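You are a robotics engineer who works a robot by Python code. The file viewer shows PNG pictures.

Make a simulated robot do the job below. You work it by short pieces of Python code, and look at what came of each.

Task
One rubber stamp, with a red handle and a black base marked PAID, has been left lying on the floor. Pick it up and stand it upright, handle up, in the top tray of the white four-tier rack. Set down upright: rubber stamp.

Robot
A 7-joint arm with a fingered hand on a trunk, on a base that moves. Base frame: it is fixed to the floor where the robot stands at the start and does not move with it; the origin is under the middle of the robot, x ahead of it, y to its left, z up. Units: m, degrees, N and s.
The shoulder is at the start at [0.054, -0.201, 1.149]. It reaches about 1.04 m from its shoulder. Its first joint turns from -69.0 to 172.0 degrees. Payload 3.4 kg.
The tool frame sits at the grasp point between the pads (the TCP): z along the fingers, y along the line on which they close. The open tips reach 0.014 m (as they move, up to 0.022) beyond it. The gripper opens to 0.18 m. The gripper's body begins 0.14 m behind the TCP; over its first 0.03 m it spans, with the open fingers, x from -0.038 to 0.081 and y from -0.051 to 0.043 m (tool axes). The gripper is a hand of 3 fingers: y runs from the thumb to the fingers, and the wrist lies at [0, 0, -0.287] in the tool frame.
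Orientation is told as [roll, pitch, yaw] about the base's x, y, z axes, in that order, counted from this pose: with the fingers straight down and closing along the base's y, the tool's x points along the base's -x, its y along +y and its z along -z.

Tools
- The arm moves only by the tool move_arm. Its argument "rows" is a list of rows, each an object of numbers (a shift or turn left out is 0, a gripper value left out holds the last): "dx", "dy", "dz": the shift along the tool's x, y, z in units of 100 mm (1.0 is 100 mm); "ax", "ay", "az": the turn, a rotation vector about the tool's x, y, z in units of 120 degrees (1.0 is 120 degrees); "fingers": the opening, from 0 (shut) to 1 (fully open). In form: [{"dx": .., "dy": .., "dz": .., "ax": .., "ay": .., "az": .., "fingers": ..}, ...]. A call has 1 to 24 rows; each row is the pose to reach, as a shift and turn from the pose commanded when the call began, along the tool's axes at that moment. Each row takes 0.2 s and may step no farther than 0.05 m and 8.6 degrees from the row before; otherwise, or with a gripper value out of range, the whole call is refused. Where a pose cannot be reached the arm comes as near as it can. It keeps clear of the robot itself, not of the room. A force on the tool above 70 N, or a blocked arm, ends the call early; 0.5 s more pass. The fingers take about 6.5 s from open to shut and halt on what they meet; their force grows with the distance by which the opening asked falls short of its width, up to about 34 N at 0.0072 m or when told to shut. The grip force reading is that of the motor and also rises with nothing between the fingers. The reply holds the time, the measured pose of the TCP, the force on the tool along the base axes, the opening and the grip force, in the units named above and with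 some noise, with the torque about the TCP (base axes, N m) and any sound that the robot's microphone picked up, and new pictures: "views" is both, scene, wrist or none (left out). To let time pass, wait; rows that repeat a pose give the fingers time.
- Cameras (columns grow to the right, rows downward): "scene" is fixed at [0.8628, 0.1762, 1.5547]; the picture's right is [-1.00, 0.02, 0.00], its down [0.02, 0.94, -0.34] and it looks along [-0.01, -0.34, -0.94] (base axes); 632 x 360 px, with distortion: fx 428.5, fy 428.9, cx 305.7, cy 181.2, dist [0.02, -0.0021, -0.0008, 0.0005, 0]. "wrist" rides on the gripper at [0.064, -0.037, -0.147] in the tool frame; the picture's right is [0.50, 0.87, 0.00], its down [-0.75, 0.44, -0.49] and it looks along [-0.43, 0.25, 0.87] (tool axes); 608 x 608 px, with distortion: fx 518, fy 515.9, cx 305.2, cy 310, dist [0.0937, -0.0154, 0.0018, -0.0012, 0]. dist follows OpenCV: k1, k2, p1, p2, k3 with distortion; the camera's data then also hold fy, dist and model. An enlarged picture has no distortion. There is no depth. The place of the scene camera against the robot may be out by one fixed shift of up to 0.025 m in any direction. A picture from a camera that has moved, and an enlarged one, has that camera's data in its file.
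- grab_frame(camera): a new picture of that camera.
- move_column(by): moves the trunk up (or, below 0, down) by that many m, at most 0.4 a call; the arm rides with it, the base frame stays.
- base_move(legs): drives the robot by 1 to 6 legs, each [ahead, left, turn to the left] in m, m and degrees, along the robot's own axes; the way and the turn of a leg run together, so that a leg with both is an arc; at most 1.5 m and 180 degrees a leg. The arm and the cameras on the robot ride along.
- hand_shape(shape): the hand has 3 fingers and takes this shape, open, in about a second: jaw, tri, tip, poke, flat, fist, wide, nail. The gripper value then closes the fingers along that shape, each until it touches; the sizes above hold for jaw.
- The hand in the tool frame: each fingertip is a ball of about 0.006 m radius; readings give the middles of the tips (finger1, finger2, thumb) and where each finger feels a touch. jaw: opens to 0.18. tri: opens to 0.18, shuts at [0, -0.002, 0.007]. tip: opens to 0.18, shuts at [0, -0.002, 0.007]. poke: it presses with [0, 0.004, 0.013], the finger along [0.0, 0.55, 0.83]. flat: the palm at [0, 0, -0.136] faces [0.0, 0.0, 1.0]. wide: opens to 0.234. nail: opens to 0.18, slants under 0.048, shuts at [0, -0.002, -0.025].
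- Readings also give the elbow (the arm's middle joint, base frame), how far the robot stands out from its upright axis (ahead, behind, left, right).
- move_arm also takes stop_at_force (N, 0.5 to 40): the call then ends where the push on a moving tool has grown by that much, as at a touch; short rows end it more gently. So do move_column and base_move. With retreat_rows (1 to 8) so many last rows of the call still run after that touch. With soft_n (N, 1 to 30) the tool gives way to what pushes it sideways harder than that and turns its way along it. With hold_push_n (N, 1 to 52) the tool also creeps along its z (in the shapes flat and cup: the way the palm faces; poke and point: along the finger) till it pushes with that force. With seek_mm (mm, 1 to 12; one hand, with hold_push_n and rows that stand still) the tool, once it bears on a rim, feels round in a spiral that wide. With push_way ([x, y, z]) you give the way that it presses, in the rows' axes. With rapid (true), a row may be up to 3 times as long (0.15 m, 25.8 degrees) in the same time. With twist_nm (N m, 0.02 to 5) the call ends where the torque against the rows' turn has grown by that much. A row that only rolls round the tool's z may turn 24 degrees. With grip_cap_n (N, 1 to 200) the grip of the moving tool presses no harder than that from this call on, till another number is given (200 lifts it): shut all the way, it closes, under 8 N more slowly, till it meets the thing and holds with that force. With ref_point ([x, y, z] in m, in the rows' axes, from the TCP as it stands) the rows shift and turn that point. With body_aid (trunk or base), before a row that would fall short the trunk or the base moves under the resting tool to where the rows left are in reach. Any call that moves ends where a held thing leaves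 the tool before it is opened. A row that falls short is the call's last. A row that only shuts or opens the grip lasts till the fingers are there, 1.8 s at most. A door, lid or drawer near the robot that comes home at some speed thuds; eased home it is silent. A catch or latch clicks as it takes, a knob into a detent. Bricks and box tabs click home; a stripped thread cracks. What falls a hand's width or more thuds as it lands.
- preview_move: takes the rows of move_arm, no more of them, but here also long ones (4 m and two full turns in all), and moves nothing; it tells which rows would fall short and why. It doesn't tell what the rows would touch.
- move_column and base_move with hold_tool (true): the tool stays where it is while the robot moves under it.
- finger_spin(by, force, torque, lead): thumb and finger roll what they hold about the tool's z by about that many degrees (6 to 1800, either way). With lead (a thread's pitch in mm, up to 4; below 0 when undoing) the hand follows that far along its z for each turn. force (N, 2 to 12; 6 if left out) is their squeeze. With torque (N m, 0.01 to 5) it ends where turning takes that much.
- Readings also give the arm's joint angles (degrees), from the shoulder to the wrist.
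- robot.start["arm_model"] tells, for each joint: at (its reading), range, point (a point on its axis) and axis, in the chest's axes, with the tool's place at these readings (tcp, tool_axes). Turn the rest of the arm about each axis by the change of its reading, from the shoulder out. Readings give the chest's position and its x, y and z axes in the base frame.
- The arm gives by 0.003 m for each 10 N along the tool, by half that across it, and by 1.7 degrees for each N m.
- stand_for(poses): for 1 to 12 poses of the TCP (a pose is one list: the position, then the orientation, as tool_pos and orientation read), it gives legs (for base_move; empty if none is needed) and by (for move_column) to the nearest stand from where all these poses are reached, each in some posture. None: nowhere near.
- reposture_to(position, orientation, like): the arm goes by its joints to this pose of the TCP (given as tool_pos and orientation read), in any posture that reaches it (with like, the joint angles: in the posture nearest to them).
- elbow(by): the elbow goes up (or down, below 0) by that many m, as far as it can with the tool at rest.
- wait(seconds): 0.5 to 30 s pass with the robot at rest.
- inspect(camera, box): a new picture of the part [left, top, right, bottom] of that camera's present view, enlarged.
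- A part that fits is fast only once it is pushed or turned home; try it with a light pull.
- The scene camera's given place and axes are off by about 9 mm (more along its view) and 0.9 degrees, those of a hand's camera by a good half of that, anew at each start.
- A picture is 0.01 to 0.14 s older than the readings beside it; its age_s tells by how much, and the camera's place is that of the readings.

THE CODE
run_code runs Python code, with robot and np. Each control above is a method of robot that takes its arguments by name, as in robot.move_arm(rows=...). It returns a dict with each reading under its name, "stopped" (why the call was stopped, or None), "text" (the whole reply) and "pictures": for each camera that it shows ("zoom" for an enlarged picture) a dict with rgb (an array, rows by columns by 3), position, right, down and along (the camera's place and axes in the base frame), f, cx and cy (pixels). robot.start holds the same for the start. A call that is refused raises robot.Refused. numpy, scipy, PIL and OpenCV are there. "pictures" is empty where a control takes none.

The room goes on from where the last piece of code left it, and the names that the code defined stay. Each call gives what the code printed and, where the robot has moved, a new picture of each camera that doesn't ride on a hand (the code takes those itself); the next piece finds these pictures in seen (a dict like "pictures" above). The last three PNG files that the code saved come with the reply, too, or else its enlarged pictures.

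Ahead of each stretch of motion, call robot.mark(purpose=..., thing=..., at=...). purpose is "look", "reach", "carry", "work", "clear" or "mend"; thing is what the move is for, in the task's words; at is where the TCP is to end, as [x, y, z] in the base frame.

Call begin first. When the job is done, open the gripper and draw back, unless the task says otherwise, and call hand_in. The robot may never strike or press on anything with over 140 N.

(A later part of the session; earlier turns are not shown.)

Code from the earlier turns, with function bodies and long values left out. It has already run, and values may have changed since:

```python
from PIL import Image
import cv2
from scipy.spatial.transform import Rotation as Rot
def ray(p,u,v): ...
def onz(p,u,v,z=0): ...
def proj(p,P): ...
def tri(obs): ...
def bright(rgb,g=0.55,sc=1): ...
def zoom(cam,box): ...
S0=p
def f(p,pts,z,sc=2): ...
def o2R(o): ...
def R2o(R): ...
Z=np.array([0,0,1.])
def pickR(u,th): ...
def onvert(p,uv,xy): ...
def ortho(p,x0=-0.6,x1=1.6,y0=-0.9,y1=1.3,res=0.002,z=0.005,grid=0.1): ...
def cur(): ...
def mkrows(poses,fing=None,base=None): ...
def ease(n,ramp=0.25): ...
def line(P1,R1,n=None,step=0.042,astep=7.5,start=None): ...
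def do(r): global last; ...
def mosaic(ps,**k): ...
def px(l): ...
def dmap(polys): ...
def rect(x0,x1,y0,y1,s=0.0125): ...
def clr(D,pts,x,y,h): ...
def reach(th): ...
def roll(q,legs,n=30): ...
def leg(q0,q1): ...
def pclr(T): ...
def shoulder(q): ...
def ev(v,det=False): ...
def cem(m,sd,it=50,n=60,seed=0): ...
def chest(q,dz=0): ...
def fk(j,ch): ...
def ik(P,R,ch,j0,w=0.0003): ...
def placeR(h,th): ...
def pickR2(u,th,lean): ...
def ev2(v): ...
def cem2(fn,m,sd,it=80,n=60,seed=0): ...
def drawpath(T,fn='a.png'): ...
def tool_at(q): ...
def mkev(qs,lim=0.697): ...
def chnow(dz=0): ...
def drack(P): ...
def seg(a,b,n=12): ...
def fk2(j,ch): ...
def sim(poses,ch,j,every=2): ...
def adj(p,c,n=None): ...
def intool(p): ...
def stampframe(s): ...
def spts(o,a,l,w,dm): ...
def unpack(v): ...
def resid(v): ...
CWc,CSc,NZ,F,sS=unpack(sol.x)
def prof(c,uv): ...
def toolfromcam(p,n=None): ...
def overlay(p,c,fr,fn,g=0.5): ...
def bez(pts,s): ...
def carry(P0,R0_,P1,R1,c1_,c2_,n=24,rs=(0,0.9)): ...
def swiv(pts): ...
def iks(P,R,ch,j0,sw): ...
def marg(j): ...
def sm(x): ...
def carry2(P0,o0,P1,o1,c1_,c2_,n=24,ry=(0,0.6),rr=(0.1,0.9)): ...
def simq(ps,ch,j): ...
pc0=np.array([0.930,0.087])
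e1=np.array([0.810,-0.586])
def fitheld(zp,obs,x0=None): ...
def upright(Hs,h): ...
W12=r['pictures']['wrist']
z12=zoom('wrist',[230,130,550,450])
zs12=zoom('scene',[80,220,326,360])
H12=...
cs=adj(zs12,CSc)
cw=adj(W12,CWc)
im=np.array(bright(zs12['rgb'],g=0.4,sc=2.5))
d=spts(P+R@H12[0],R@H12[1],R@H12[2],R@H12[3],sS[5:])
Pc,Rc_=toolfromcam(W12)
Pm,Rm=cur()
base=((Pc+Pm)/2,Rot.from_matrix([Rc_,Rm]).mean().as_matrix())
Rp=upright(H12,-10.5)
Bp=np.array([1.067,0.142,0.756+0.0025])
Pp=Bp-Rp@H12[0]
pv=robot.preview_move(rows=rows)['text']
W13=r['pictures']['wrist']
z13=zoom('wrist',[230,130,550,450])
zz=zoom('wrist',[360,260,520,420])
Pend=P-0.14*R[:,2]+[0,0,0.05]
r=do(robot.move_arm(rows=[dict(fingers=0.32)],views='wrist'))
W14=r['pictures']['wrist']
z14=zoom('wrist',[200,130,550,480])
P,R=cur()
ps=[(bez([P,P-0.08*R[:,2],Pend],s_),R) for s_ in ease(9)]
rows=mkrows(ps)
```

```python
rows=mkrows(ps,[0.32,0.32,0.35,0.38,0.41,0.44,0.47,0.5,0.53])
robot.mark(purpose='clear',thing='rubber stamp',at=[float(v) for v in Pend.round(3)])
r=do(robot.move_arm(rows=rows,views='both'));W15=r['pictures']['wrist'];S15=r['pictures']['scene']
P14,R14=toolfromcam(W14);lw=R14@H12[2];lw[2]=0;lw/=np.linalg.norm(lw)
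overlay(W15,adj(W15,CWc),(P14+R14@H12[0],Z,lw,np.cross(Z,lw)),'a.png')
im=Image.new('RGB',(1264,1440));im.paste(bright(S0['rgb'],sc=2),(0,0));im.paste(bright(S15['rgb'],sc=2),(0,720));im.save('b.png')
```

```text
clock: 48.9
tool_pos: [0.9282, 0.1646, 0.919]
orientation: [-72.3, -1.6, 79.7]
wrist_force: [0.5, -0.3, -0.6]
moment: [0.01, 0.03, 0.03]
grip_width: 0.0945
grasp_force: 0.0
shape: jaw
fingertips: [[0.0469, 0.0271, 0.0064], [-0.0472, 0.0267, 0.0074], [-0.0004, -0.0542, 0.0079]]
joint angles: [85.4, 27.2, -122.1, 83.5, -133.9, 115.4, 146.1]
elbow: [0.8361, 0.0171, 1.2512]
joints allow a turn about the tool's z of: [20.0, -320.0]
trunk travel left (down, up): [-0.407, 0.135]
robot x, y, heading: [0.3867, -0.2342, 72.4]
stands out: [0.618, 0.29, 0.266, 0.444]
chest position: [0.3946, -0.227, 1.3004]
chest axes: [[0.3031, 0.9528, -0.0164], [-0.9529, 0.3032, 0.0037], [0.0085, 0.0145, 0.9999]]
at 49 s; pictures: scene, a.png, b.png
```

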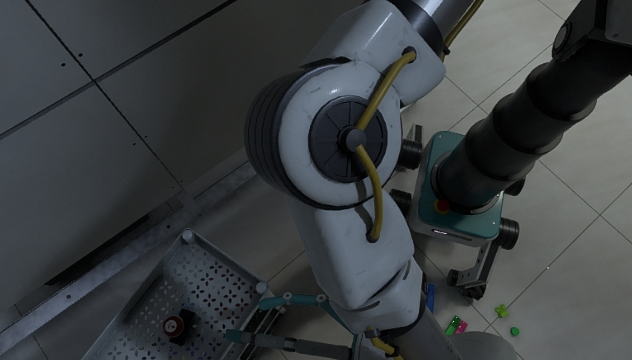

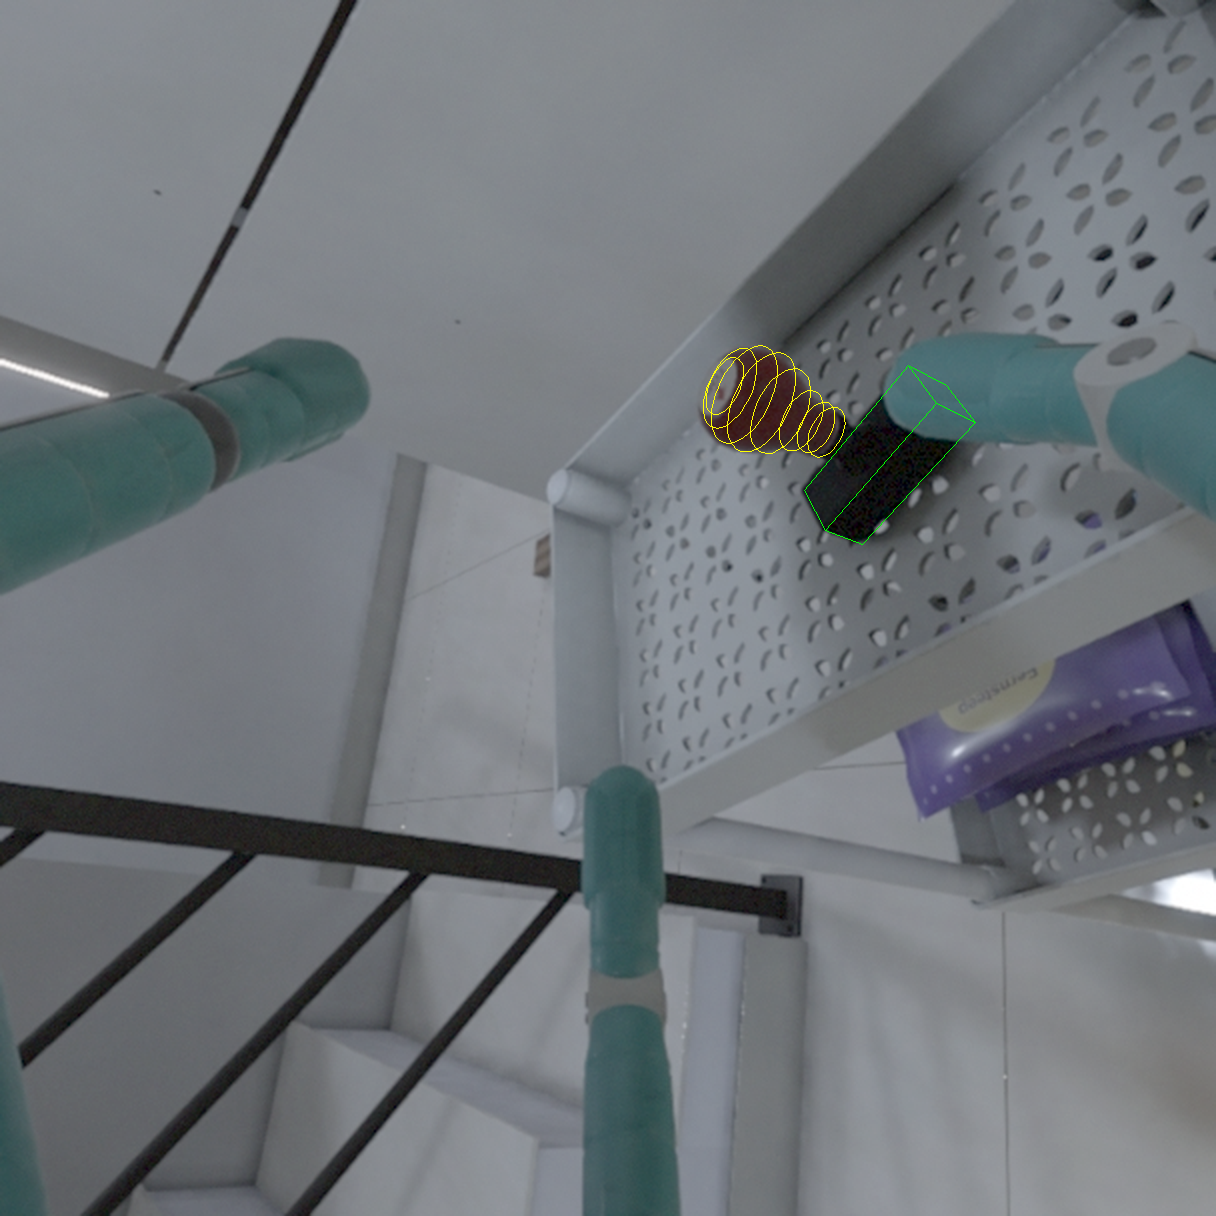

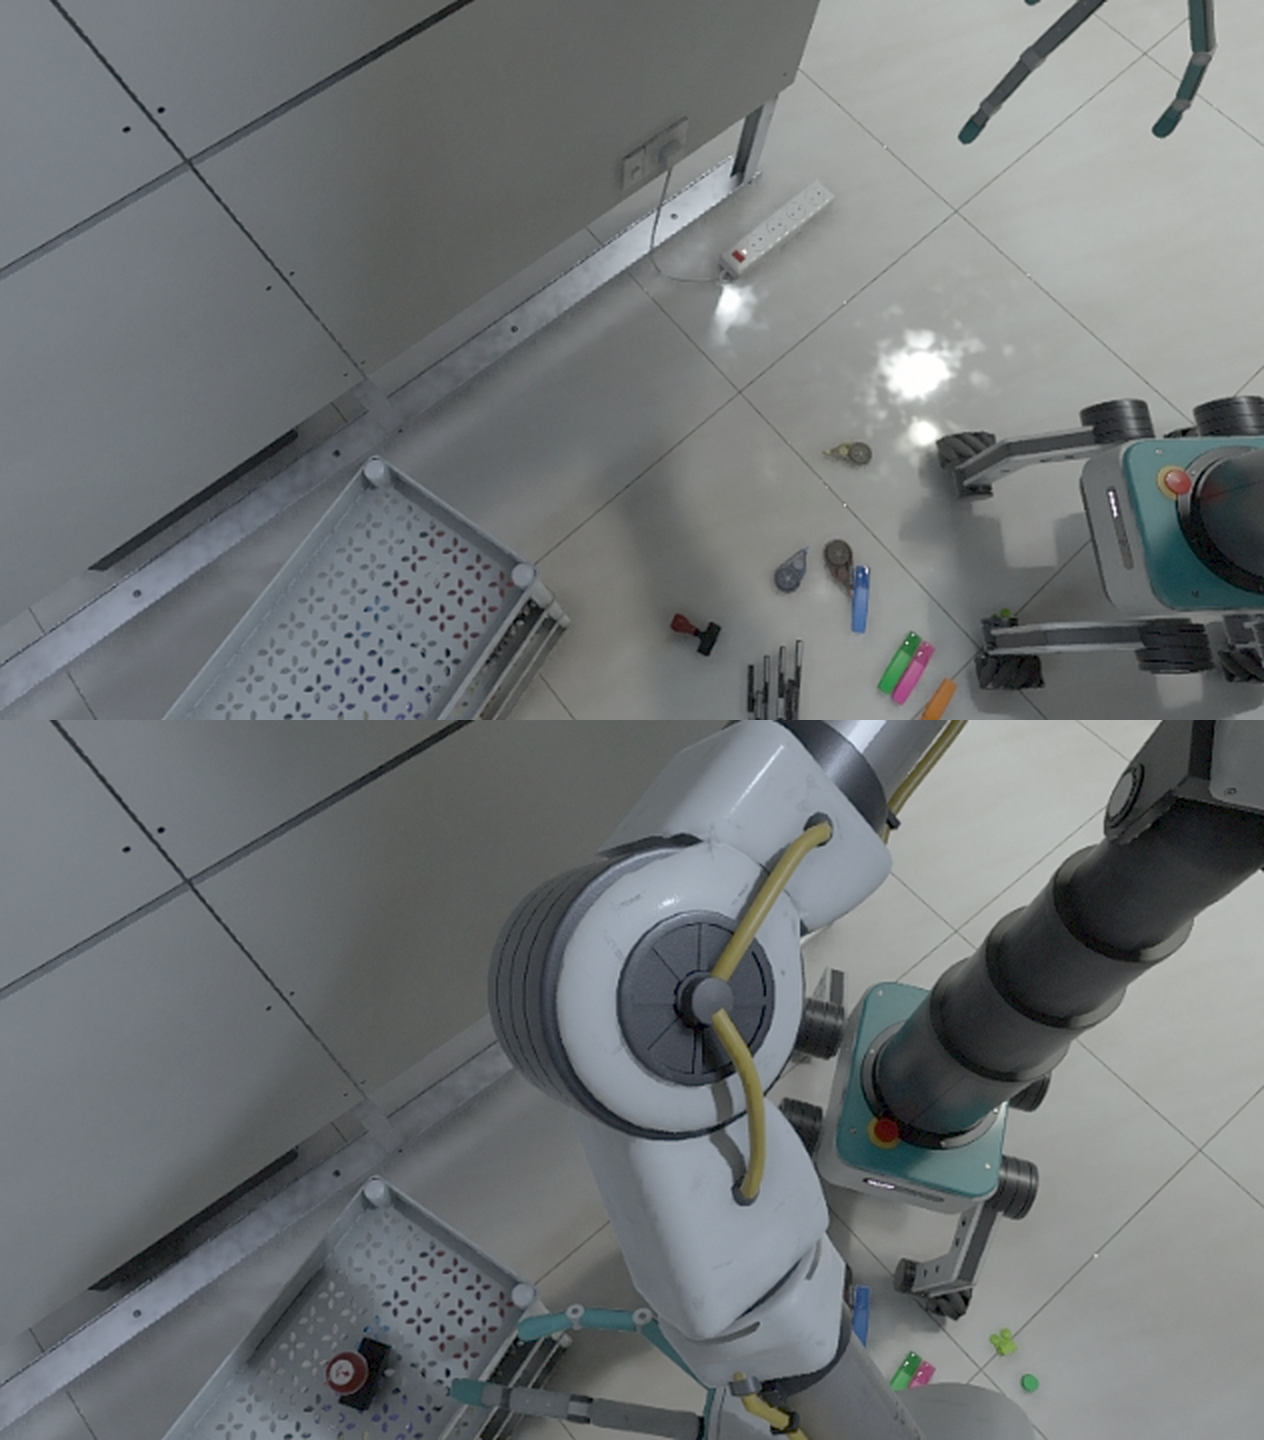

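Request:
hand_in()

```text
Handed in.
```

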